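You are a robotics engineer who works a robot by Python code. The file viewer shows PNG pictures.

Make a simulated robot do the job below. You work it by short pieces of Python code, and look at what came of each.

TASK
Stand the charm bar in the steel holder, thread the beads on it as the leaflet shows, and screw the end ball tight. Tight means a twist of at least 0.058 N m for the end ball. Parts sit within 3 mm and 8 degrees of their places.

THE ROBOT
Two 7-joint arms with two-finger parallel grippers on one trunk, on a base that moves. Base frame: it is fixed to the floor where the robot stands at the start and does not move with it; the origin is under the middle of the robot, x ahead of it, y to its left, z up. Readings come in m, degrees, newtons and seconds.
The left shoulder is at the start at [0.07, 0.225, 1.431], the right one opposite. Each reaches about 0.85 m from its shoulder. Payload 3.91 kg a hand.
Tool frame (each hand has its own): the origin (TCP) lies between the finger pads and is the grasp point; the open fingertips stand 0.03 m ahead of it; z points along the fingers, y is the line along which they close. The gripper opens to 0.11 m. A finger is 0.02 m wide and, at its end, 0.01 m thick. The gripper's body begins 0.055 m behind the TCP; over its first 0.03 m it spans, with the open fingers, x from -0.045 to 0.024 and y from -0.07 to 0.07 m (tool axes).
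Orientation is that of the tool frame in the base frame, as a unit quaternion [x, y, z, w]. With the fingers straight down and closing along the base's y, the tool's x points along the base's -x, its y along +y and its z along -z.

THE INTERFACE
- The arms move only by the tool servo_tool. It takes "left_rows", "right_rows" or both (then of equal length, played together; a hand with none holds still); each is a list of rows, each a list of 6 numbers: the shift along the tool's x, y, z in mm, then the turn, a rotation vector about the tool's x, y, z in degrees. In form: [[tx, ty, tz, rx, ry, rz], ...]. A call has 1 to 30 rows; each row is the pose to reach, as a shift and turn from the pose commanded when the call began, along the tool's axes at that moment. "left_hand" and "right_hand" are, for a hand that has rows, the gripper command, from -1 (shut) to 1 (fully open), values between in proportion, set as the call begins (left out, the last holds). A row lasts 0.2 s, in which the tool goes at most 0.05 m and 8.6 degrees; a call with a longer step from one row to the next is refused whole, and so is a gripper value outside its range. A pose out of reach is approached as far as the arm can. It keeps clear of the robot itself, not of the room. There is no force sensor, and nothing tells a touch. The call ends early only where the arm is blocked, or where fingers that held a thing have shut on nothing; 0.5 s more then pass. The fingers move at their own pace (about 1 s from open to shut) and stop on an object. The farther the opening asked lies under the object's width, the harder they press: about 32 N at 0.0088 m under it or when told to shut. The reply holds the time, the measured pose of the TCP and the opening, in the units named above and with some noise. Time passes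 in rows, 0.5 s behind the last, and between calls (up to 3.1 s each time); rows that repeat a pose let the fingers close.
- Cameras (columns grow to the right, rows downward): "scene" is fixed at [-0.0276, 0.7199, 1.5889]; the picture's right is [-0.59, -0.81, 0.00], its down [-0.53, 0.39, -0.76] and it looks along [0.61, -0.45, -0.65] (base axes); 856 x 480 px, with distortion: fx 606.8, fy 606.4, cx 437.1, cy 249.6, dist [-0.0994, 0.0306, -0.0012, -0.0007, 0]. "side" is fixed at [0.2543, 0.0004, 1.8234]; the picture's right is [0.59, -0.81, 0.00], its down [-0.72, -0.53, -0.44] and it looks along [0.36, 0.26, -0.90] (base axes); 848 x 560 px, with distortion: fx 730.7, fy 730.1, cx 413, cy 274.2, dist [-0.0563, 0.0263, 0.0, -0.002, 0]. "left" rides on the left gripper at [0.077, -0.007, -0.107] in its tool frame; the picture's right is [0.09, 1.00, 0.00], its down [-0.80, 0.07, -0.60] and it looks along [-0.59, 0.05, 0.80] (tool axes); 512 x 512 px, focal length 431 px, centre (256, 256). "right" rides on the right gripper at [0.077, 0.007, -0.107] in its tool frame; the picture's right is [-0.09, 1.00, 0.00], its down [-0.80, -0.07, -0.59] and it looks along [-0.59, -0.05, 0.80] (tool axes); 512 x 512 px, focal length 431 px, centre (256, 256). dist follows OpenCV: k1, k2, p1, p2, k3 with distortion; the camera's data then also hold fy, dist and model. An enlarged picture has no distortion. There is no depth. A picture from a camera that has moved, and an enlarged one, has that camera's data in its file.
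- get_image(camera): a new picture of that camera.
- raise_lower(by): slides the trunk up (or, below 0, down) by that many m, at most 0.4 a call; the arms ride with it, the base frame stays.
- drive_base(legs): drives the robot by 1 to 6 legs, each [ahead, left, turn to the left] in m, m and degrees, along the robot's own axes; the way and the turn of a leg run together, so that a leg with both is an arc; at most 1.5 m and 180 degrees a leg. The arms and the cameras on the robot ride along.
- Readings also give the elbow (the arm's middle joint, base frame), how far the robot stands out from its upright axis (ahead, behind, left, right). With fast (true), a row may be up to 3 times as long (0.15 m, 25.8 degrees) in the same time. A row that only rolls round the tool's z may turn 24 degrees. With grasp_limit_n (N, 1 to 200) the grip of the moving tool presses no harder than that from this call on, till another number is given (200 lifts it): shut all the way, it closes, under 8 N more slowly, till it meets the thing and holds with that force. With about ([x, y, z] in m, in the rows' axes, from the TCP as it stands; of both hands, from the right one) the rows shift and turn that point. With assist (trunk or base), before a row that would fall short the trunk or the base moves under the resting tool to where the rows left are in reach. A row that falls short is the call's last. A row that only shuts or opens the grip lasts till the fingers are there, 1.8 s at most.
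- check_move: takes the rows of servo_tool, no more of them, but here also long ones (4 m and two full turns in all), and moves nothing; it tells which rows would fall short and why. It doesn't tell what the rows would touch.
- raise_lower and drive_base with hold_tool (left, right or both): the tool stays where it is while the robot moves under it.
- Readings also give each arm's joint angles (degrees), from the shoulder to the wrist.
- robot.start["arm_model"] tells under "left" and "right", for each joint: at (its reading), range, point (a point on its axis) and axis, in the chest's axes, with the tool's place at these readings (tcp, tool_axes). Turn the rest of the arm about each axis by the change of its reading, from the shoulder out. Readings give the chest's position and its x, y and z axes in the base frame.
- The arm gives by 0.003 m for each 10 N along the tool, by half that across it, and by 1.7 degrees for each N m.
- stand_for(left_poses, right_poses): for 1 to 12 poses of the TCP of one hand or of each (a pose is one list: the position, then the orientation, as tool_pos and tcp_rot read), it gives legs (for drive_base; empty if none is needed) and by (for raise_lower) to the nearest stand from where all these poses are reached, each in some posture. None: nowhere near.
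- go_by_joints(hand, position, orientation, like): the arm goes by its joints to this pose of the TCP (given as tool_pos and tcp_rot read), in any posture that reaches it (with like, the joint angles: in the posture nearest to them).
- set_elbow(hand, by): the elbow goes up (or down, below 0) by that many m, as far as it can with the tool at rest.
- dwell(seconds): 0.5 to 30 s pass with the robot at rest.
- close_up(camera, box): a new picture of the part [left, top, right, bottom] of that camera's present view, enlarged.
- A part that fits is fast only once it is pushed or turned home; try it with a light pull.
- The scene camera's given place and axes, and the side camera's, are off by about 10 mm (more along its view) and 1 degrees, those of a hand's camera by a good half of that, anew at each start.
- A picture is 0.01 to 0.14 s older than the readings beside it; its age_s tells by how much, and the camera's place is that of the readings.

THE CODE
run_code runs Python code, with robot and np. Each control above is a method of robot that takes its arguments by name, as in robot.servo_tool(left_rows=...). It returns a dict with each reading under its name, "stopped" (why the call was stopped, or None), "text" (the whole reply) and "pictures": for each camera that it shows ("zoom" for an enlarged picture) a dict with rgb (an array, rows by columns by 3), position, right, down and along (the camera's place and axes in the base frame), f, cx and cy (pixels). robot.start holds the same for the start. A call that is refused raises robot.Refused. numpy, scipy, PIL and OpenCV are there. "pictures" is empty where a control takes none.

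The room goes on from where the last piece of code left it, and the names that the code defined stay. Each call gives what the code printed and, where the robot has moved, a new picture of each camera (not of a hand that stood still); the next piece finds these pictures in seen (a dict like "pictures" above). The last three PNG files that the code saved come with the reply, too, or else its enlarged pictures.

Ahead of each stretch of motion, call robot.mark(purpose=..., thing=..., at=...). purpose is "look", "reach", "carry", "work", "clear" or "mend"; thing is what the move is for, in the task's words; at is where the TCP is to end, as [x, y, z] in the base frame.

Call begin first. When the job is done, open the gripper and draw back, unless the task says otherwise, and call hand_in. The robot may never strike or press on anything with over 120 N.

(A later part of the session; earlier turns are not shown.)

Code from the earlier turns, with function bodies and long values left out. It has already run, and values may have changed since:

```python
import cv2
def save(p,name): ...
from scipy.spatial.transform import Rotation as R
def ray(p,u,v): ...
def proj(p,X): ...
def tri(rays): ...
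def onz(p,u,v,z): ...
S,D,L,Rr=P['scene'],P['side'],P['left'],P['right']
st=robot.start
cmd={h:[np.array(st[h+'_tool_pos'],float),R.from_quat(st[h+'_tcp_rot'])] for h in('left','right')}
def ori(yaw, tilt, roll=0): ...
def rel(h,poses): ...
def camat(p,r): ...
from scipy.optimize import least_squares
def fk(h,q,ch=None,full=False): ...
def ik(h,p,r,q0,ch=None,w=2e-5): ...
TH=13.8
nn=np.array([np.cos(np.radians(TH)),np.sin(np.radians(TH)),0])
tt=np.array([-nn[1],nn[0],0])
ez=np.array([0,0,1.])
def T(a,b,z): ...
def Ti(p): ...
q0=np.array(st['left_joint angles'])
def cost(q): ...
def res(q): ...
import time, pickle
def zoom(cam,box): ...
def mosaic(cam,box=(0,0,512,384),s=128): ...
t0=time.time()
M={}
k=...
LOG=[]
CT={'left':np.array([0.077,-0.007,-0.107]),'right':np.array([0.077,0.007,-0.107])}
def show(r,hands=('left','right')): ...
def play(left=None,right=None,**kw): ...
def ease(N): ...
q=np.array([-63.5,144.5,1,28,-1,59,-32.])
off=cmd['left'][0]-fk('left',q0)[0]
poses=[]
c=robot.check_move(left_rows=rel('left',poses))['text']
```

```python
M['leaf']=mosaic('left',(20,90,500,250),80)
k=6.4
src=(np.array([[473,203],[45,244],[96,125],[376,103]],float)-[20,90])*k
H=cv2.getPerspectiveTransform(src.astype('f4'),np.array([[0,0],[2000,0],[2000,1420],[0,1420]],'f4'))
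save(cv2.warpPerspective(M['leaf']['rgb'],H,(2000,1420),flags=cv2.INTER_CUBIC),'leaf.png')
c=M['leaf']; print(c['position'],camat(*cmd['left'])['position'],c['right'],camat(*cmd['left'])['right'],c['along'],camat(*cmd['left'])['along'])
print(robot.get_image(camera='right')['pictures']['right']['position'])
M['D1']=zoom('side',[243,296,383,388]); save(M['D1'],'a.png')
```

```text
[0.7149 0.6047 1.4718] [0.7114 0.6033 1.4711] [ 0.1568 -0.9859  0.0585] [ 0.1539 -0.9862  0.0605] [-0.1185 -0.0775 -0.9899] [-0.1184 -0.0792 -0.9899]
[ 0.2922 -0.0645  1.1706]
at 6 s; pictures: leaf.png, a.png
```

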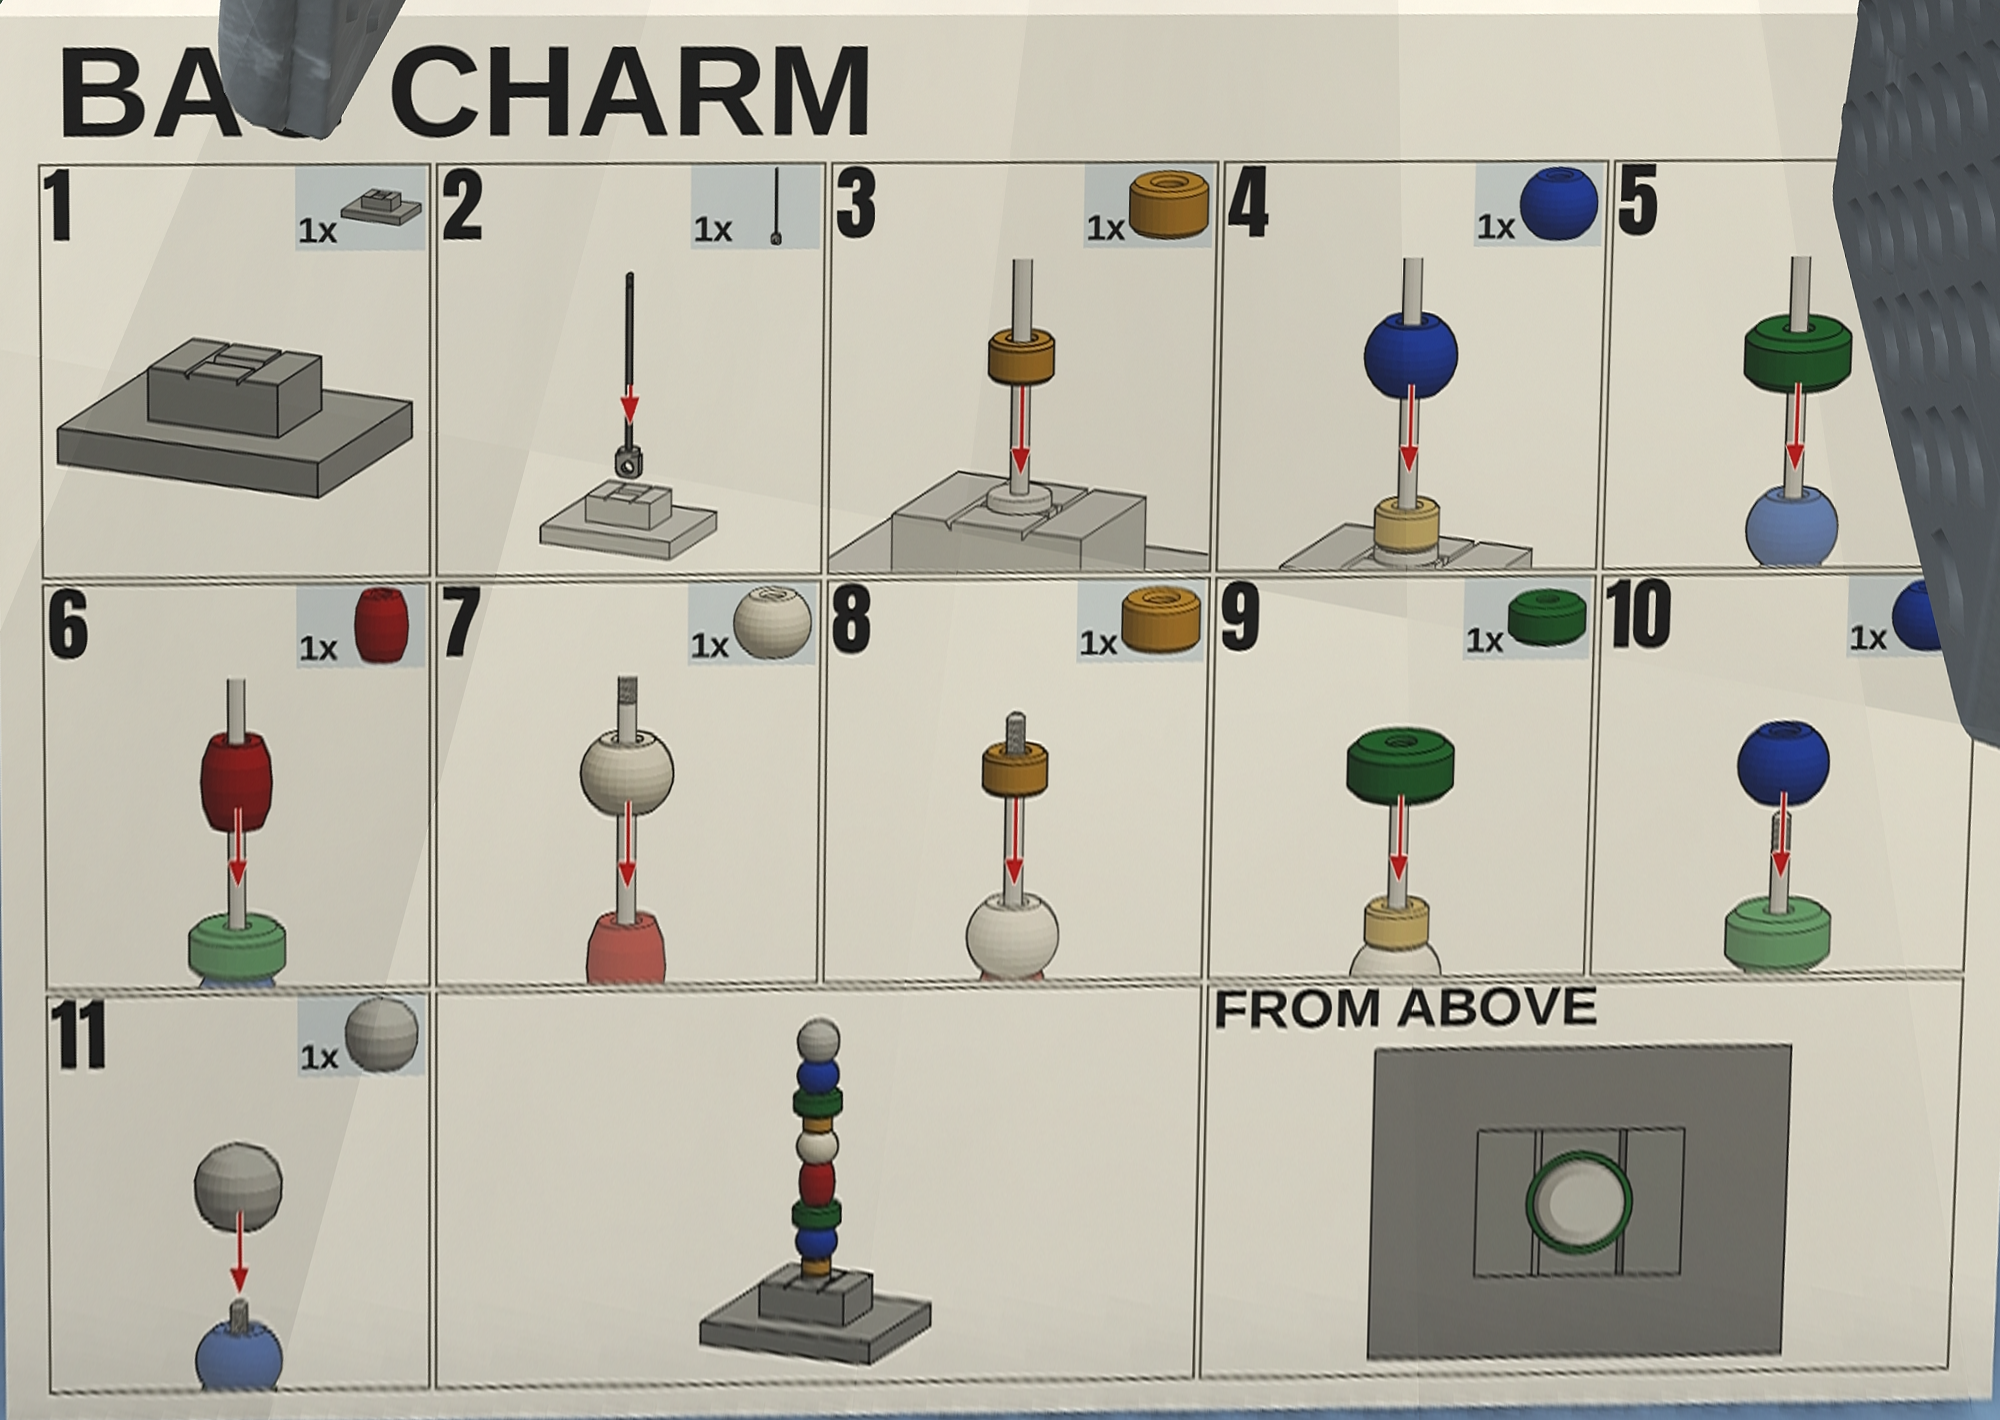

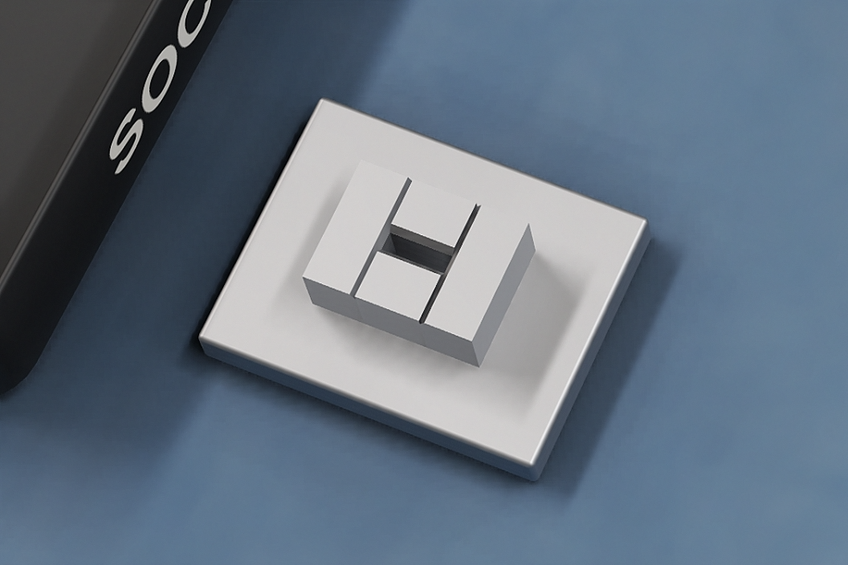

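View /workdir/runs/start0/leaf.png

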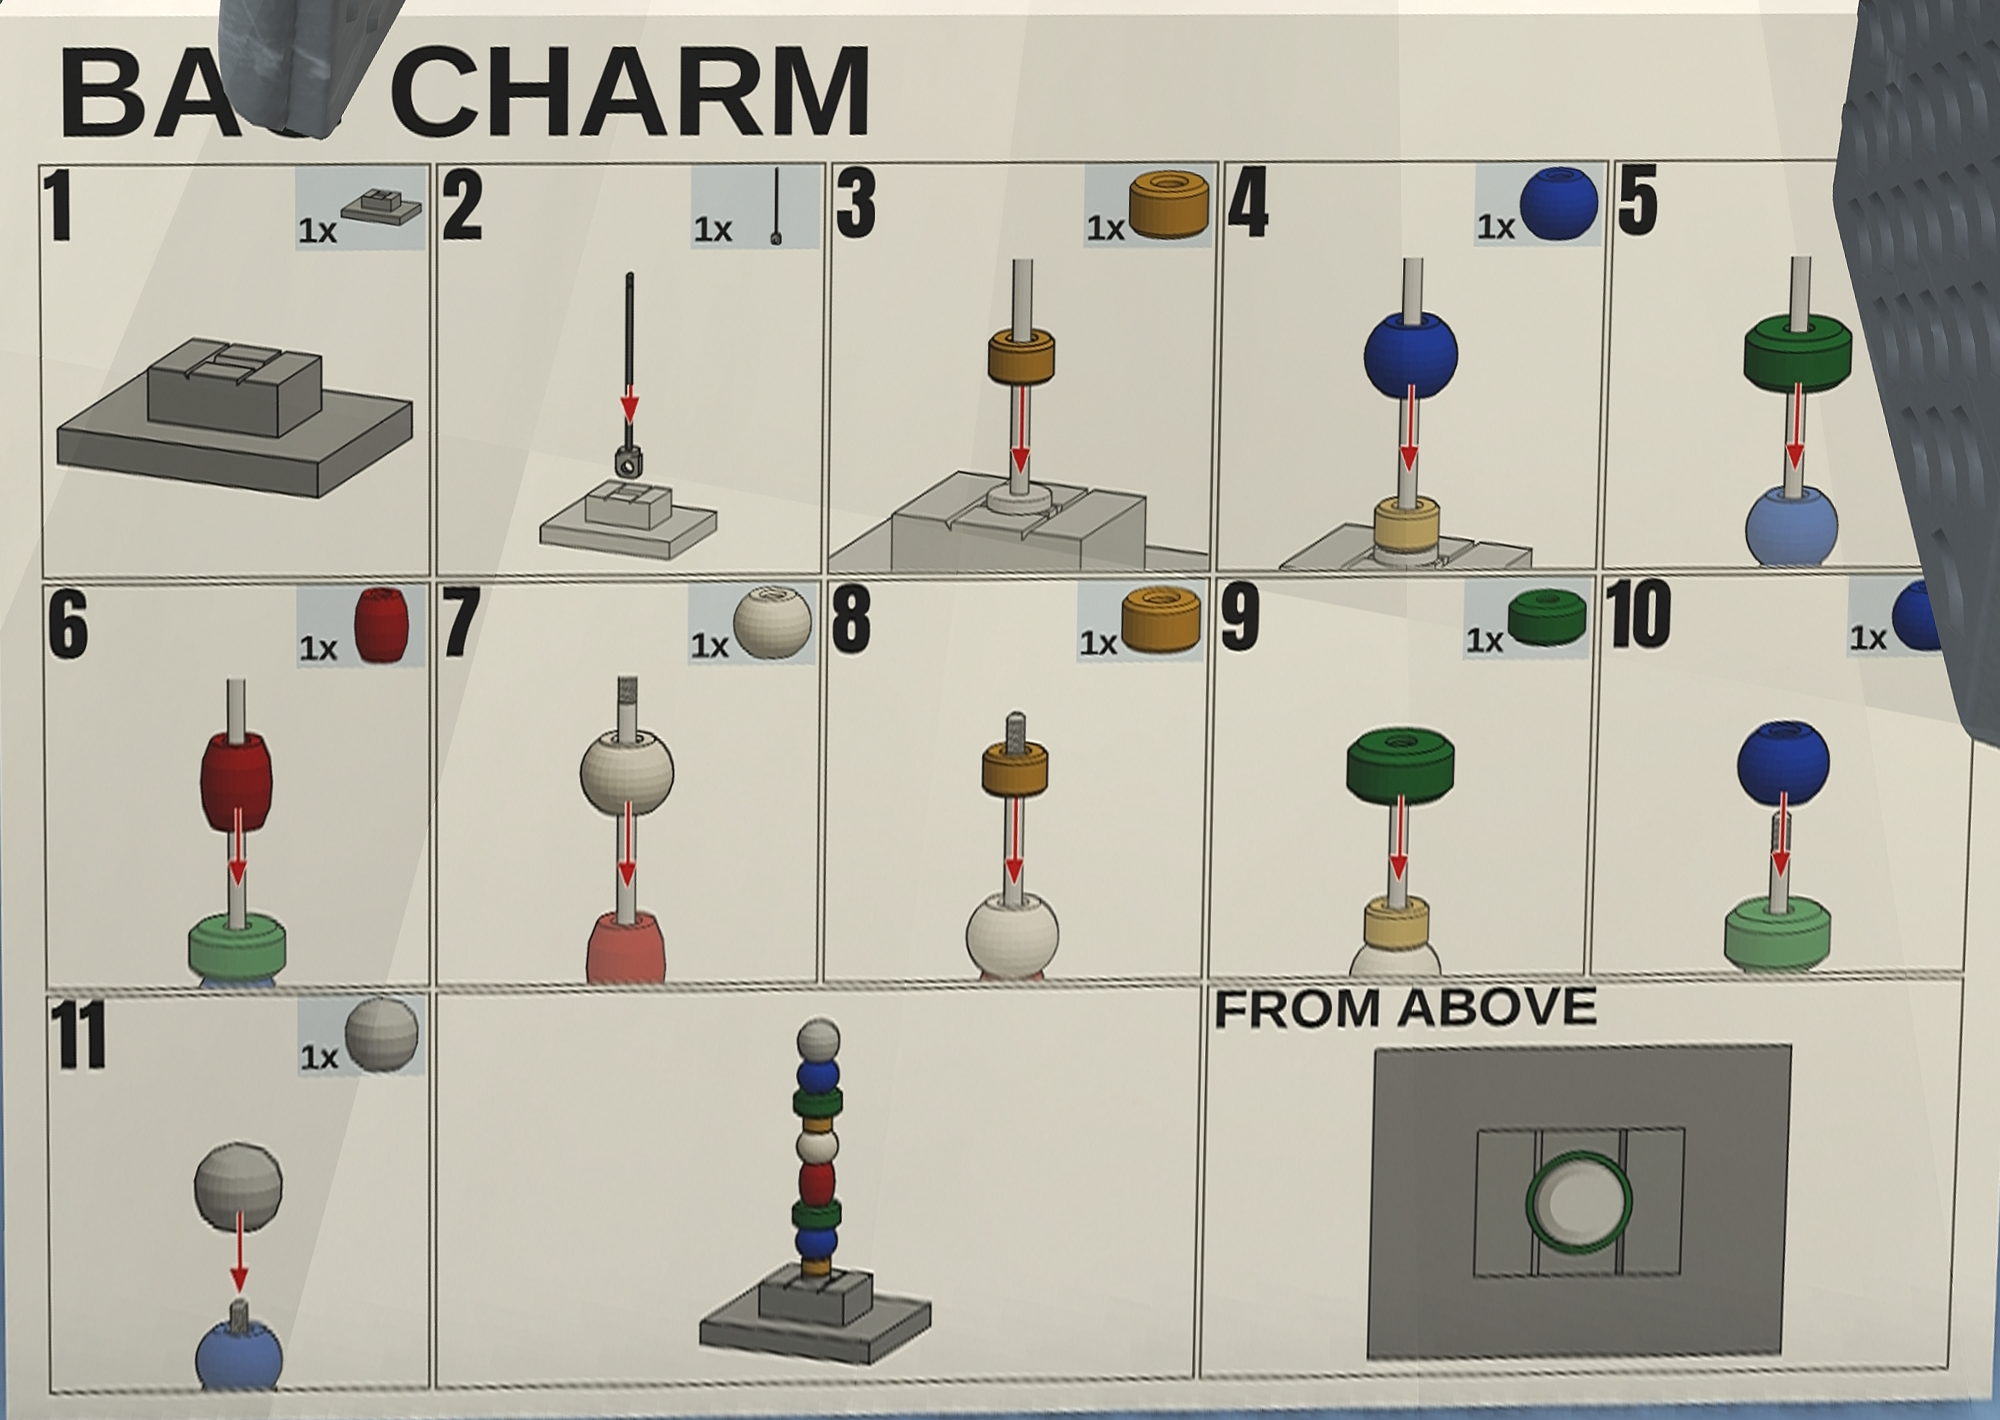

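```python
# nominal mounts (rows: right, down, along in tool axes)
def orth(A):
    U,_,V=np.linalg.svd(A); return U@V
def axes(p): return orth(np.array([p['right'],p['down'],p['along']]))
Rt0=R.from_quat(st['left_tcp_rot'])
aL=Rt0.inv().apply(axes(L)); aR=Rt0.inv().apply(axes(Rr)); Fm=np.diag([1,-1,1.]); Gm=np.diag([-1,1,1.])
NL=orth((aL+Gm@aR@Fm)/2); NOM={'left':NL,'right':Gm@NL@Fm}; print(NL)
def toolpose(h,p):
    Rm=axes(p).T@NOM[h]; return p['position']-Rm@CT[h],R.from_matrix(Rm)
CAL={c:np.zeros(6) for c in('scene','side','left','right')}
def fix(cam,p,x=None):
    x=CAL[cam] if x is None else x
    A=axes(p); d=dict(p); B=R.from_rotvec(x[3:]).as_matrix().T@A
    d['position']=p['position']+A.T@x[:3]; d['right'],d['down'],d['along']=B; return d
OBS={
'L0':('left',dict(p1=(530,675),p2=(591,850),p3=(419,874),p4=(77,545),p5=(165,730),green1=(63,607),red=(229,586),blue1=(54,818),white=(573,946),bNL=(531,329),bFL=(719,940),hNR=(1016,457),hNL=(1374,393),hFL=(1387,652),hFR=(1059,704),kNR=(1117,537),kNL=(1298,507))),
'R0':('right',dict(p4=(1629,405),p5=(1650,570),p6=(1448,622),p7=(1255,671),p8=(1484,765),p9=(1302,808),green1=(1615,471),green2=(1239,601),gold1=(1400,652),gold2=(1096,684),blue1=(1533,678),purple=(1688,750),blue2=(1117,882),bNR=(844,497),bFR=(1062,944),tip=(1016,1016),wNR=(940,596),wNL=(1070,558),wFL=(1096,627),wFR=(968,659))),
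'S0d':('scene',dict(p1=(325,368),p2=(258,331),p3=(305,291),p4=(478,320),p5=(413,286),p6=(454,249),p7=(492,213),p8=(390,217),p9=(429,183),white=(239,295),purple=(348,240),blue1=(424,237),gold1=(463,231),green1=(469,298),green2=(529,223),gold2=(538,186),red=(433,327),yellow=(372,306),blue2=(471,136),bFL=(188,337),bNL=(410,459),bNR=(653,210))),
'S0e':('scene',dict(tip=(450,51),wNR=(441,341),wNL=(391,394),wFL=(335,364),wFR=(386,316))),
'D0':('side',dict(p1=(199,204),p2=(233,125),p3=(313,155),p4=(332,353),p5=(364,270),p6=(448,304),p7=(535,338),p8=(478,219),p9=(562,252),white=(264,89),purple=(397,181),blue1=(433,262),gold1=(475,306),green1=(352,333),green2=(517,381),gold2=(599,383),red=(270,299),yellow=(283,228),blue2=(660,281),bFL=(216,58),bNL=(103,321),bNR=(637,540),bFR=(717,247),tip=(658,401),wNR=(625,478),wNL=(565,456),wFL=(577,419),wFR=(636,441))),
'S0c':('scene',dict(hFR=(441,81),hNR=(641,203),hNL=(428,417),hFL=(222,281),kNR=(537,174),kNL=(427,279),kFL=(328,217))),
'D1':('side',dict(hFL=(321,98),hFR=(648,220),hNR=(534,466),hNL=(199,336),kNL=(303,277),kNR=(472,341))),
}
# finger-tip corners: (view, camera, hand, view giving that hand's pose, sx, sy, half opening, uv)
FOBS=[('L0','left','left','L0',1,-1,.055,(331,677)),('L0','left','left','L0',-1,-1,.055,(363,866)),('L0','left','left','L0',1,1,.055,(1587,780)),('L0','left','left','L0',-1,1,.055,(1530,958)),
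('R0','right','right','R0',1,-1,.055,(314,328)),('R0','right','right','R0',-1,-1,.055,(382,514)),('R0','right','right','R0',1,1,.055,(1669,228)),('R0','right','right','R0',-1,1,.055,(1639,425)),
('S0a','scene','left','L0',-1,-1,.055,(613,220)),('S0a','scene','left','L0',1,-1,.055,(669,257)),('S0b','scene','right','R0',-1,-1,.055,(404,272)),('S0b','scene','right','R0',1,-1,.055,(461,301))]
LEVEL=[['p%d'%i for i in range(1,10)],['bNL','bFL','bNR','bFR'],['hNL','hFL','hNR','hFR'],['kNL','kNR','kFL','kFR'],['wNL','wFL','wNR','wFR'],['green1','green2'],['gold1','gold2'],['blue1','blue2','white','purple']]
PT={}; FG=np.array([0.01,0.0,0.03])
def bundle(verbose=True):
    global FG
    names=sorted({k for c,o in OBS.values() for k in o}); cams=list(CAL)
    for k in names:
        if k not in PT:
            rs=[ray(fix(c,M[v]),*o[k]) for v,(c,o) in OBS.items() if k in o]
            PT[k]=tri(rs)[0] if len(rs)>1 else rs[0][0]+rs[0][1]*(0.83-rs[0][0][2])/rs[0][1][2]
    tp={(f[2],f[3]):toolpose(f[2],M[f[3]]) for f in FOBS}
    def f(x,lab=False):
        cal={c:x[6*i:6*i+6] for i,c in enumerate(cams)}; fg=x[24:27]; pt={k:x[27+3*i:30+3*i] for i,k in enumerate(names)}; out=[];lb=[]
        for v,(c,o) in OBS.items():
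            p=fix(c,M[v],cal[c])
            for k,uv in o.items(): out.append((proj(p,pt[k])-uv)/(1.5 if c in('left','right') else 1)); lb.append((v,k))
        for v,c,h,hv,sx,sy,ho,uv in FOBS:
            a,b=tp[(h,hv)]; out.append((proj(fix(c,M[v],cal[c]),a+b.apply([sx*fg[0],sy*(ho+fg[1]),fg[2]]))-uv)/2.5); lb.append((v,'f',sx,sy))
        if lab: return out,lb
        for g in LEVEL:
            z=np.array([pt[k][2] for k in g if k in pt]); out.append((z-z.mean())/0.0002)
        for c in cams:
            s=1 if c in('scene','side') else .55; out.append(cal[c]/(s*np.array([.01,.01,.015,.017,.017,.017])))
        out.append((fg-[0.01,0,0.03])/[0.001,0.0005,0.0007])
        return np.concatenate(out)
    x0=np.concatenate([CAL[c] for c in cams]+[FG]+[PT[k] for k in names])
    s=least_squares(f,x0,x_scale=0.001,loss='soft_l1',f_scale=2,max_nfev=25); x=s.x
    for i,c in enumerate(cams): CAL[c]=x[6*i:6*i+6]; print(c,(CAL[c][:3]*1000).round(2),np.degrees(CAL[c][3:]).round(2))
    FG=x[24:27]; print('finger',FG)
    for i,k in enumerate(names): PT[k]=x[27+3*i:30+3*i]
    out,lb=f(x,True); e=np.array([np.linalg.norm(o) for o in out]); print('rms',np.sqrt((e**2).mean()),[(lb[i],out[i].round(1)) for i in np.argsort(-e)[:6]])
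    if verbose:
        for k in names: print(k,PT[k],Ti(PT[k]))
bundle()
```

```text
[[ 0.0875  0.9962  0.0008]
 [-0.8005  0.0708 -0.5952]
 [-0.5929  0.0514  0.8036]]
scene [-10.13   6.3    3.98] [ 0.5   0.48 -0.08]
side [ 2.2  -6.82  1.93] [ 0.3   0.07 -0.09]
left [  8.63   3.13 -13.25] [ 0.79 -0.71 -0.11]
right [ 0.79 -4.24 -1.68] [ 0.86  0.68 -0.08]
finger [0.0102 0.0046 0.0289]
rms 1.4945863486692186 [(('S0b', 'f', -1, -1), array([-5.9,  1.4])), (('S0b', 'f', 1, -1), array([-4.9,  2. ])), (('S0a', 'f', -1, -1), array([-4.9,  0.3])), (('S0a', 'f', 1, -1), array([-4.6,  1.1])), (('S0d', 'bFL'), array([ 0.3, -4.6])), (('S0e', 'wNL'), array([ 1.1, -3.4]))]
bFL [0.6221 0.2244 0.8214] [0.6577 0.0695 0.8214]
bFR [ 0.6978 -0.0814  0.8215] [ 0.6582 -0.2455  0.8215]
bNL [0.4515 0.1828 0.8214] [0.4821 0.0698 0.8214]
bNR [ 0.5273 -0.1242  0.8215] [ 0.4825 -0.2464  0.8215]
blue1 [0.5876 0.046  0.8378] [ 0.5816 -0.0955  0.8378]
blue2 [ 0.654  -0.0636  0.8378] [ 0.62   -0.2178  0.8378]
gold1 [0.5816 0.0134 0.8315] [ 0.568  -0.1257  0.8315]
gold2 [ 0.5855 -0.0653  0.8315] [ 0.5531 -0.203   0.8315]
green1 [0.5271 0.0609 0.8339] [ 0.5264 -0.0666  0.8339]
green2 [ 0.5589 -0.028   0.8339] [ 0.5361 -0.1605  0.8339]
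hFL [0.5137 0.4028 0.8243] [0.595  0.2687 0.8243]
hFR [0.5361 0.3178 0.8241] [0.5964 0.1807 0.8241]
hNL [0.4485 0.386  0.8243] [0.5276 0.2678 0.8243]
hNR [0.4711 0.3008 0.824 ] [0.5293 0.1798 0.824 ]
kFL [0.5023 0.3775 0.8421] [0.5778 0.2467 0.8421]
kNL [0.4714 0.3693 0.8421] [0.5459 0.2462 0.8421]
kNR [0.4826 0.3266 0.842 ] [0.5466 0.2021 0.842 ]
p1 [0.5392 0.1767 0.8264] [0.5658 0.043  0.8264]
p2 [0.5917 0.1894 0.8264] [0.6198 0.0428 0.8264]
p3 [0.604  0.1395 0.8264] [ 0.6199 -0.0086  0.8264]
p4 [0.5133 0.0644 0.8265] [ 0.5138 -0.0599  0.8265]
p5 [0.5639 0.0761 0.8264] [ 0.5658 -0.0606  0.8264]
p6 [0.5761 0.0264 0.8264] [ 0.5657 -0.1118  0.8264]
p7 [ 0.5885 -0.0233  0.8264] [ 0.566  -0.1631  0.8264]
p8 [0.6285 0.0394 0.8264] [ 0.6197 -0.1117  0.8264]
p9 [ 0.6406 -0.0103  0.8264] [ 0.6196 -0.1628  0.8264]
purple [0.6164 0.0895 0.8377] [ 0.62   -0.0602  0.8377]
red [0.5133 0.109  0.8439] [ 0.5245 -0.0166  0.8439]
tip [ 0.5541 -0.084   0.959 ] [ 0.5181 -0.2137  0.959 ]
wFL [ 0.5591 -0.0643  0.8392] [ 0.5276 -0.1958  0.8392]
wFR [ 0.567  -0.097   0.8392] [ 0.5275 -0.2294  0.8392]
wNL [ 0.5378 -0.069   0.839 ] [ 0.5058 -0.1952  0.839 ]
wNR [ 0.5464 -0.1018  0.8392] [ 0.5064 -0.2292  0.8392]
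white [0.6174 0.1853 0.8377] [0.6438 0.0327 0.8377]
yellow [0.5519 0.1266 0.8434] [ 0.5661 -0.0087  0.8434]
at 6 s; pictures: none, as the robot has not moved
```

```python
ch3=[T(0.028,0.17,1.32),np.array([nn,tt,ez])]
HOLD=T(0.5622,0.2243,0.842)
pL=T(0.55,0.405,0.985); rL=ori(TH+95,-45)
c=fix('left',camat(pL,rL)); print(Ti(c['position']),[proj(c,HOLD+ez*z).round() for z in(-0.03,0,0.12,0.15)])
for s0 in ([30,20,0,90,40,-60,-60],[40,40,-40,90,-20,-60,-60],[40,20,20,90,-40,-60,-90]):
    q,e=ik('left',pL,rL,np.array(s0,float),ch3); print(q.round(),round(e,4),Ti(fk('left',q,ch3,True)[2][3]))
print('right')
qr=np.array(st['right_joint angles'])
for nme,p,r in [('bar',PT['tip']-ez*0.06,ori(TH+90,33)),('blue2',PT['blue2'],ori(TH+90,33)),('green1',PT['green1'],ori(TH+130,33)),('white',PT['white'],ori(TH+90,33)),('top',HOLD+ez*.16,ori(TH+90,33)),('bot',HOLD+ez*.03,ori(TH+90,33)),('ball',T(.619,-.147,.855),ori(TH+90,0)),('screw',HOLD+ez*.15,ori(TH+180,0))]:
    q,e=ik('right',p,r,qr,ch3); print(nme,q.round(),round(e,4),Ti(fk('right',q,ch3,True)[2][3]))
```

```text
[0.5386 0.5478 1.0108] [array([246.,  79.]), array([243., 113.]), array([232., 260.]), array([229., 300.])]
[  33.  -23.   48.   88.    2. -115. -117.] 0.0238 [0.2602 0.2899 1.0926]
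[ 41.  47. -33.  72. -84.   9.  13.] 0.0 [0.2469 0.604  1.1708]
[ 41.  47. -33.  72. -84.   9.  13.] 0.0 [0.2469 0.604  1.1708]
right
bar [  29.    1.   42.   70.   20. -114.   35.] 0.0 [ 0.2541 -0.0771  1.0666]
blue2 [ 55.  20.  44.   7.  -0. -81.  53.] 0.0077 [ 0.3291 -0.1745  1.1747]
green1 [  29.   -5.   25.   55.    6. -109.   28.] 0.0 [ 0.2571 -0.0393  1.0683]
white [ 44. -12.  36.  37.   6. -83.  66.] 0.0 [ 0.31   -0.0075  1.1171]
top [  35.  -23.  -16.   66.   84. -111.   35.] 0.0036 [0.2688 0.0659 1.1086]
bot [ 24. -23.  12.  60. -42. -79. 130.] 0.0 [0.2262 0.0569 1.0753]
ball [ 32.   4.   7.  56.  16. -88.  67.] 0.0 [ 0.2685 -0.0787  1.0765]
screw [  33.  -18.  -24.   70.   -4. -107.   34.] 0.0 [0.2618 0.046  1.093 ]
at 6 s; pictures: none, as the robot has not moved
```

```python
def dirz(a): return np.array([np.cos(np.radians(a)),np.sin(np.radians(a)),0])
pL=HOLD+dirz(TH+150)*0.19; pL[2]=0.975; rL=ori(TH+150,-47)
c=fix('left',camat(pL,rL)); print(Ti(c['position']),[proj(c,HOLD+ez*z).round() for z in(-0.03,0,0.12,0.15)])
qL,e=ik('left',pL,rL,np.array([-25,10,0,125,-20,-60,0.]),ch3); print(qL.round(),e,Ti(fk('left',qL,ch3,True)[2][3]))
qr=np.array([30,5,-10,70,0,-60,140.])
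for nme,p,r in [('bar',PT['tip']-ez*0.06,ori(TH+50,33)),('blue2',PT['blue2'],ori(TH+20,33)),('gold2',PT['gold2'],ori(TH+10,33)),('green1',PT['green1'],ori(TH+30,33)),('white',PT['white'],ori(TH+50,33)),('top',HOLD+ez*.16,ori(TH+50,33)),('bot',HOLD+ez*.03,ori(TH+50,33)),('ball',T(.619,-.147,.855),ori(TH+90,0)),('screw',HOLD+ez*.15,ori(TH+180,0))]:
    q,e=ik('right',p,r,qr,ch3); print(nme,q.round(),round(e,4),Ti(fk('right',q,ch3,True)[2][3]))
PT['ball']=tri([ray(fix('right',M['R0']),1369,817),ray(fix('scene',M['S0a']),588,326),ray(fix('side',M['D0']),539,231)])[0]; print(Ti(PT['ball']))
ZB=0.8216
RAD=dict(gold1=.0065,gold2=.0065,blue1=.009,blue2=.009,white=.009,purple=.009,green1=.0105,green2=.0105,red=.007,yellow=.007,ball=.009)
def clear(k,yaw,gone=(),extra=.005,tilt=33,dx=-.0015,cl=.0015):
    r=ori(TH+yaw,tilt); c0=PT[k].copy(); c0[2]=ZB+cl; c0=c0+dirz(TH+yaw)*dx
    g=np.array([[x,s*y,z] for x in np.linspace(0,.02,11) for y in np.linspace(RAD[k],RAD[k]+extra+.011,9) for z in np.linspace(0,-.03,16) for s in(-1,1)])
    W=c0+r.apply(g); best=[]
    for o in list(RAD)+['p%d'%i for i in range(1,10)]:
        if o==k or o in gone: continue
        top=PT[o][2]+(.009 if o=='ball' else 0)
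        d=np.hypot(np.clip(np.linalg.norm(W[:,:2]-PT[o][:2],axis=1)-RAD.get(o,.0016),0,None),np.clip(W[:,2]-top,0,None)).min(); best.append((round(d*1000,1),o))
    Wt=np.c_[W@nn,W@tt,W[:,2]]; lo=np.array([.506,-.2294,0]); hi=np.array([.5276,-.1952,.8392])
    best.append((round(np.linalg.norm(np.clip(lo-Wt,0,None)+np.clip(Wt-hi,0,None),axis=1).min()*1000,1),'rest'))
    b=min(best); return '%s:%s'%(b[0],b[1])
for k in ['gold1','gold2','blue1','blue2','green1','green2','red','white']:
    print(k,[(y,clear(k,y)) for y in(10,20,30,40,50,60,70)])
```

```text
[0.2734 0.3923 0.9957] [array([250.,  86.]), array([247., 120.]), array([237., 267.]), array([234., 305.])]
[-35.  11.   7. 136. -45. -44.  25.] 1.8795066093922634e-05 [-0.0567  0.4549  1.0678]
bar [  30.  -15.   65.   88.  -13. -100.   86.] 0.0 [0.2504 0.004  1.0708]
blue2 [ 24.  -1.  45.  65. -28. -64. 143.] 0.0 [ 0.2293 -0.0631  1.0518]
gold2 [ 11. -11.  45.  84. -25. -63. 148.] 0.0 [ 0.1675 -0.0113  1.0322]
green1 [  3. -21.  35.  93. -31. -67. 142.] 0.0 [0.1257 0.04   1.0372]
white [ 24. -12.  23.  62. -28. -66. 137.] 0.0 [ 0.2317 -0.002   1.0586]
top [ 10. -22. -16.  95.   1. -84. 145.] 0.0 [0.1623 0.0612 1.0522]
bot [  7. -19. -11.  79.  -7. -64. 147.] 0.0 [0.1493 0.0469 1.0434]
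ball [ 33.   8.  10.  54. -30. -87. 107.] 0.0 [ 0.2708 -0.1039  1.0817]
screw [  34.  -23.  -11.   66.  -39. -109.   60.] 0.0 [0.2643 0.0644 1.1042]
[ 0.6241 -0.1459  0.8315]
gold1 [(10, '0.0:blue1'), (20, '0.0:blue1'), (30, '0.1:p6'), (40, '1.2:p6'), (50, '2.3:p6'), (60, '3.3:p6'), (70, '3.9:p6')]
gold2 [(10, '9.9:rest'), (20, '7.8:rest'), (30, '5.3:rest'), (40, '2.2:rest'), (50, '0.7:rest'), (60, '0.3:rest'), (70, '0.5:rest')]
blue1 [(10, '4.7:gold1'), (20, '8.2:gold1'), (30, '11.3:gold1'), (40, '10.9:p5'), (50, '10.5:p5'), (60, '10.8:p5'), (70, '13.0:p5')]
blue2 [(10, '27.7:p9'), (20, '26.4:p9'), (30, '25.2:p9'), (40, '25.8:p9'), (50, '28.1:p9'), (60, '31.6:p9'), (70, '35.4:p9')]
green1 [(10, '5.2:p4'), (20, '3.6:p4'), (30, '2.1:p4'), (40, '0.2:p4'), (50, '0.0:p4'), (60, '0.0:p4'), (70, '0.0:p4')]
green2 [(10, '6.5:rest'), (20, '7.3:rest'), (30, '10.7:rest'), (40, '8.8:p7'), (50, '6.6:p7'), (60, '4.2:p7'), (70, '2.3:p7')]
red [(10, '16.1:green1'), (20, '14.9:green1'), (30, '14.6:green1'), (40, '14.7:yellow'), (50, '10.9:yellow'), (60, '8.4:yellow'), (70, '7.9:yellow')]
white [(10, '14.0:p2'), (20, '11.6:p2'), (30, '8.8:p2'), (40, '5.6:p2'), (50, '2.2:p2'), (60, '0.0:p2'), (70, '0.0:p2')]
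at 6 s; pictures: none, as the robot has not moved
```

```python
ch3=[T(0.028,0.21,1.32),np.array([nn,tt,ez])]
pL=HOLD+dirz(TH+145)*0.205; pL[2]=0.975; rL=ori(TH+145,-47)
qL,e=ik('left',pL,rL,np.array([-25,10,0,125,-20,-60,0.]),ch3); print(qL.round(),e)
p,r=fk('left',qL); print(p,r.as_quat())
fl=lambda v:[float(x) for x in v]
robot.mark(purpose='clear',thing='leaflet',at=fl(p))
r=robot.go_by_joints(hand='left',position=fl(p),orientation=fl(r.as_quat()),like=fl(qL)); print(r['text'])
```

```text
[-33.  13.   6. 135. -49. -43.  27.] 1.9847126406586792e-05
[0.3697 0.1339 1.0845] [ 0.2753  0.8751 -0.1209  0.3792]
t: 12.1
left_tool_pos: [0.3701, 0.1339, 1.0843]
left_tcp_rot: [0.275, 0.875, -0.121, 0.38]
left_opening: 0.1098
left_joint angles: [-33.1, 12.7, 6.0, 135.7, -49.7, -43.5, 26.3]
left_elbow: [-0.0735, 0.2947, 1.1752]
right_tool_pos: [0.3705, -0.0698, 1.0639]
right_tcp_rot: [0.0, 1.0, -0.001, -0.001]
right_opening: 0.11
right_joint angles: [-5.2, -0.7, -24.5, 117.9, -7.1, -113.6, 30.9]
right_elbow: [0.0597, -0.215, 1.1281]
trunk travel left (down, up): [-0.926, 0.014]
robot x, y, heading: [-0.0039, -0.0002, -0.1]
stands out: [0.43, 0.265, 0.352, 0.285]
chest position: [0.0026, 0.0011, 1.4287]
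chest axes: [[1.0, 0.0, -0.0017], [0.0, 1.0, -0.0006], [0.0017, 0.0006, 1.0]]
at 12 s; pictures: scene, left, side
```

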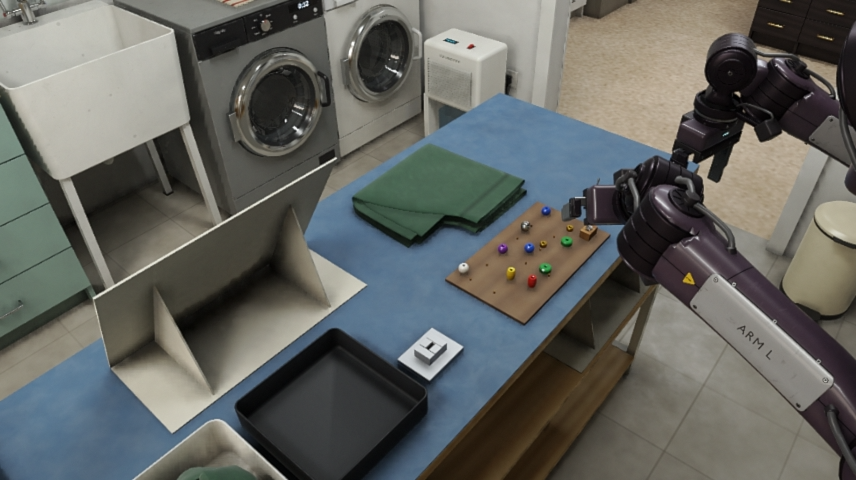

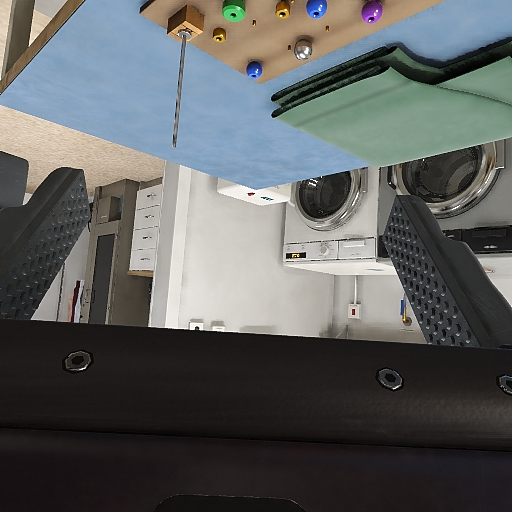

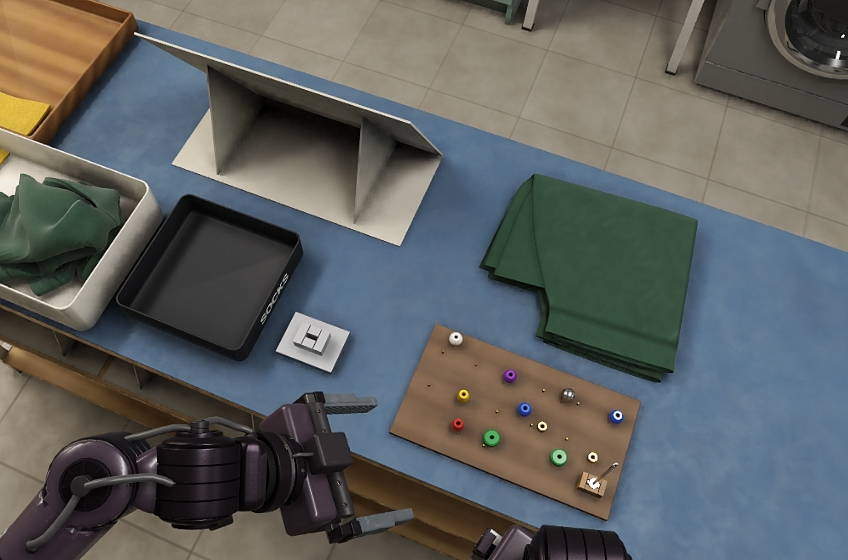

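```python
M['L1']=mosaic('left',(128,0,512,256))
robot.mark(purpose='reach',thing='charm bar',at=fl(T(0.394,0.141,1.064)))
r=robot.drive_base(legs=[[0.0,0.211,13.9]]); print(r['text'])
M['R1']=mosaic('right',(0,128,512,384)); save(M['R1'],'b.png'); save(M['L1'],'a.png')
```

```text
t: 14.5
left_tool_pos: [0.3003, 0.4307, 1.0849]
left_tcp_rot: [0.167, 0.902, -0.074, 0.391]
left_opening: 0.1098
left_joint angles: [-33.1, 12.7, 6.0, 135.7, -49.7, -43.5, 26.3]
left_elbow: [-0.1654, 0.4764, 1.1747]
right_tool_pos: [0.3502, 0.2323, 1.0638]
right_tcp_rot: [-0.121, 0.993, -0.001, -0.001]
right_opening: 0.11
right_joint angles: [-5.2, -0.7, -24.6, 117.9, -7.1, -113.7, 30.9]
right_elbow: [0.0833, 0.0167, 1.1306]
trunk travel left (down, up): [-0.925, 0.015]
robot x, y, heading: [-0.0267, 0.2136, 14.0]
stands out: [0.43, 0.265, 0.353, 0.284]
chest position: [-0.024, 0.2127, 1.4296]
chest axes: [[0.9706, 0.2408, -0.0017], [-0.2408, 0.9706, -0.0013], [0.0014, 0.0016, 1.0]]
at 14 s; pictures: scene, right, left, side, a.png
```

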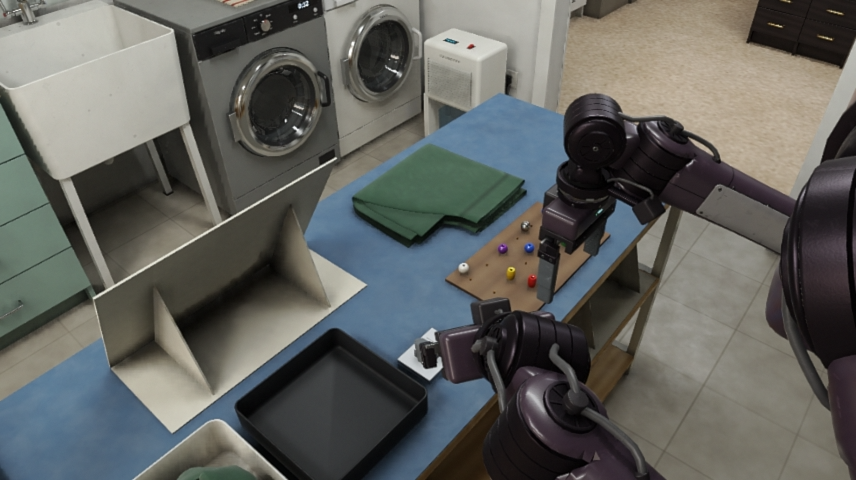

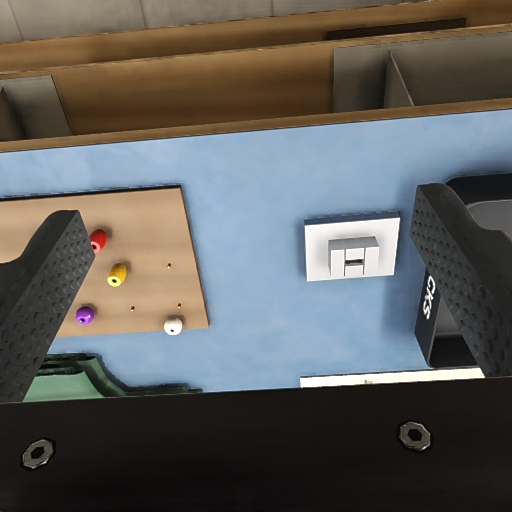

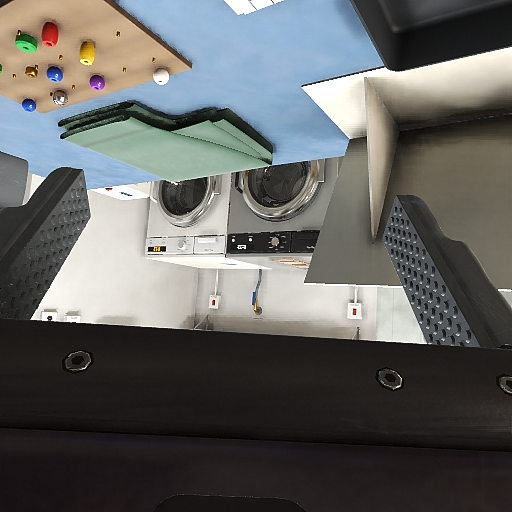

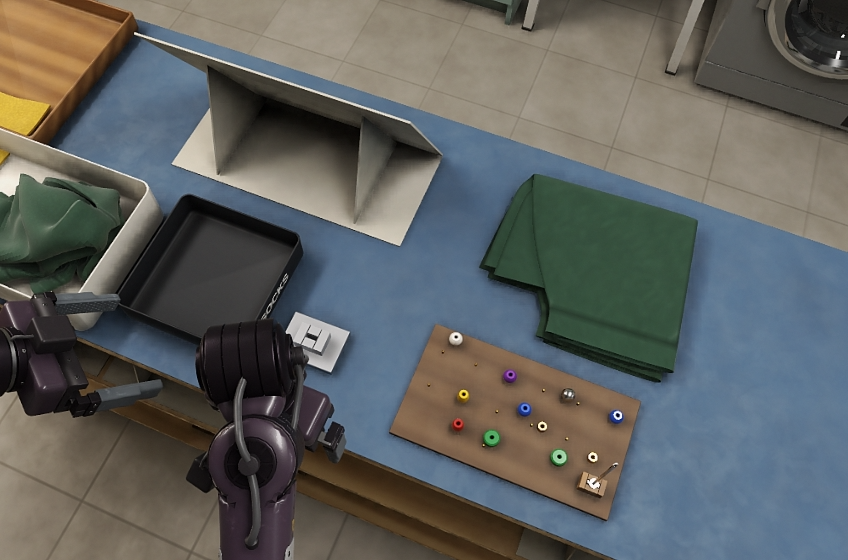

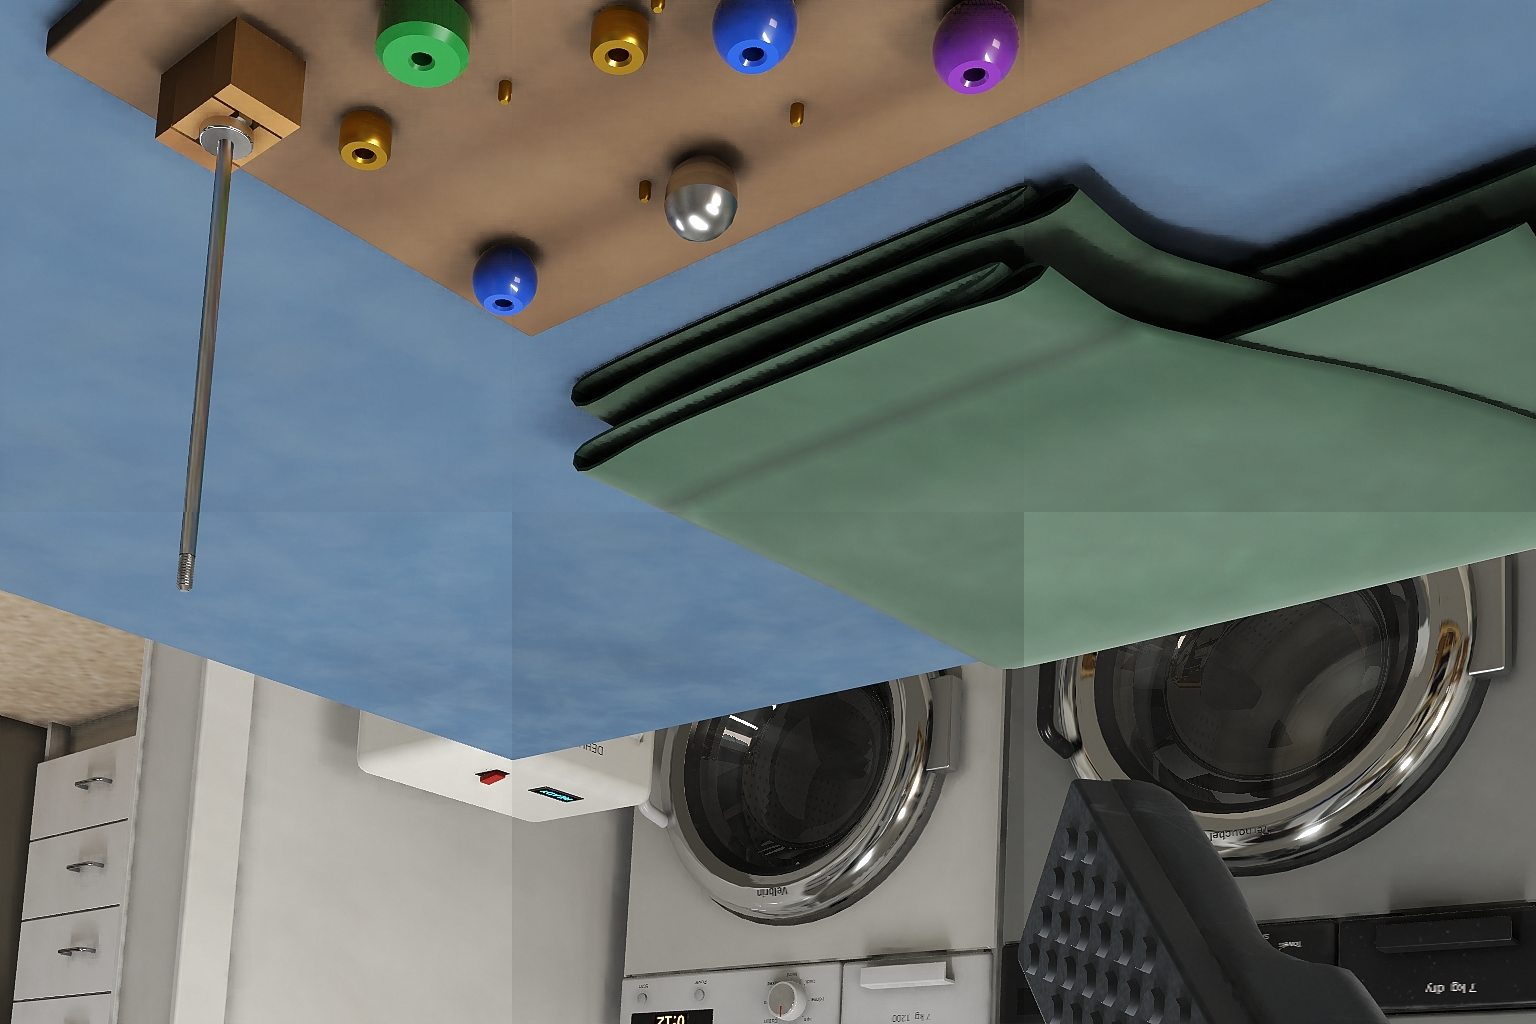

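View /workdir/runs/start0/b.png

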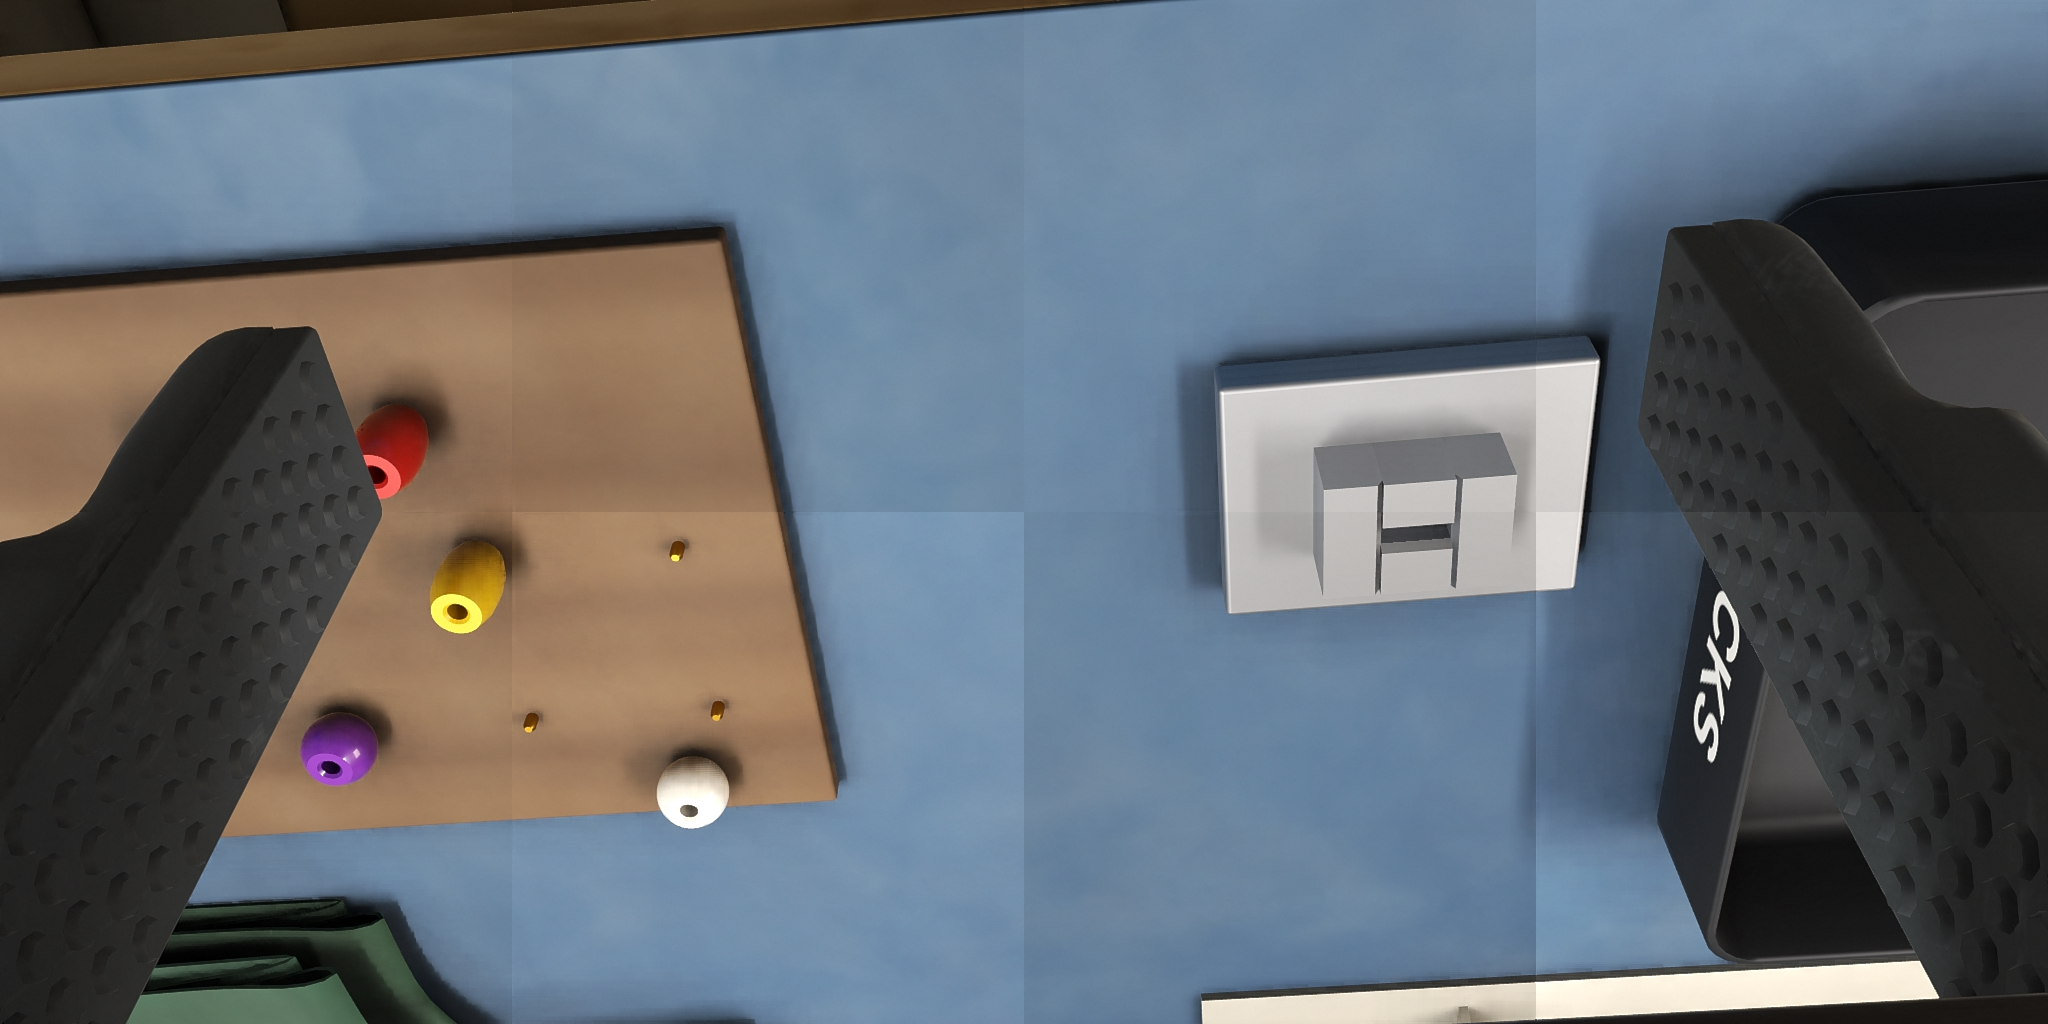

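```python
robot.mark(purpose='reach',thing='charm bar',at=[0.350,0.232,0.954])
r=robot.raise_lower(by=-0.11); print(r['text']); rl=r
chest=[np.array(r['chest position']),np.array(r['chest axes'])]
M['L2']=mosaic('left',(0,0,384,256)); M['R2']=mosaic('right',(0,256,512,384))
save(M['L2'],'a.png'); save(M['R2'],'b.png')
```

```text
t: 16.4
left_tool_pos: [0.3012, 0.4301, 0.9746]
left_tcp_rot: [0.167, 0.901, -0.074, 0.393]
left_opening: 0.1098
left_joint angles: [-33.2, 12.7, 6.1, 135.8, -49.7, -43.5, 26.4]
left_elbow: [-0.1644, 0.4769, 1.0633]
right_tool_pos: [0.3502, 0.2305, 0.9547]
right_tcp_rot: [-0.121, 0.993, -0.001, 0.0]
right_opening: 0.11
right_joint angles: [-5.1, -0.8, -24.5, 118.0, -7.2, -113.8, 30.9]
right_elbow: [0.0839, 0.0185, 1.0187]
trunk travel left (down, up): [-0.815, 0.125]
robot x, y, heading: [-0.0267, 0.2135, 14.0]
stands out: [0.43, 0.265, 0.352, 0.285]
chest position: [-0.0243, 0.2118, 1.3198]
chest axes: [[0.9706, 0.2406, -0.0016], [-0.2406, 0.9706, -0.0007], [0.0014, 0.001, 1.0]]
at 16 s; pictures: scene, right, left, side, a.png
```

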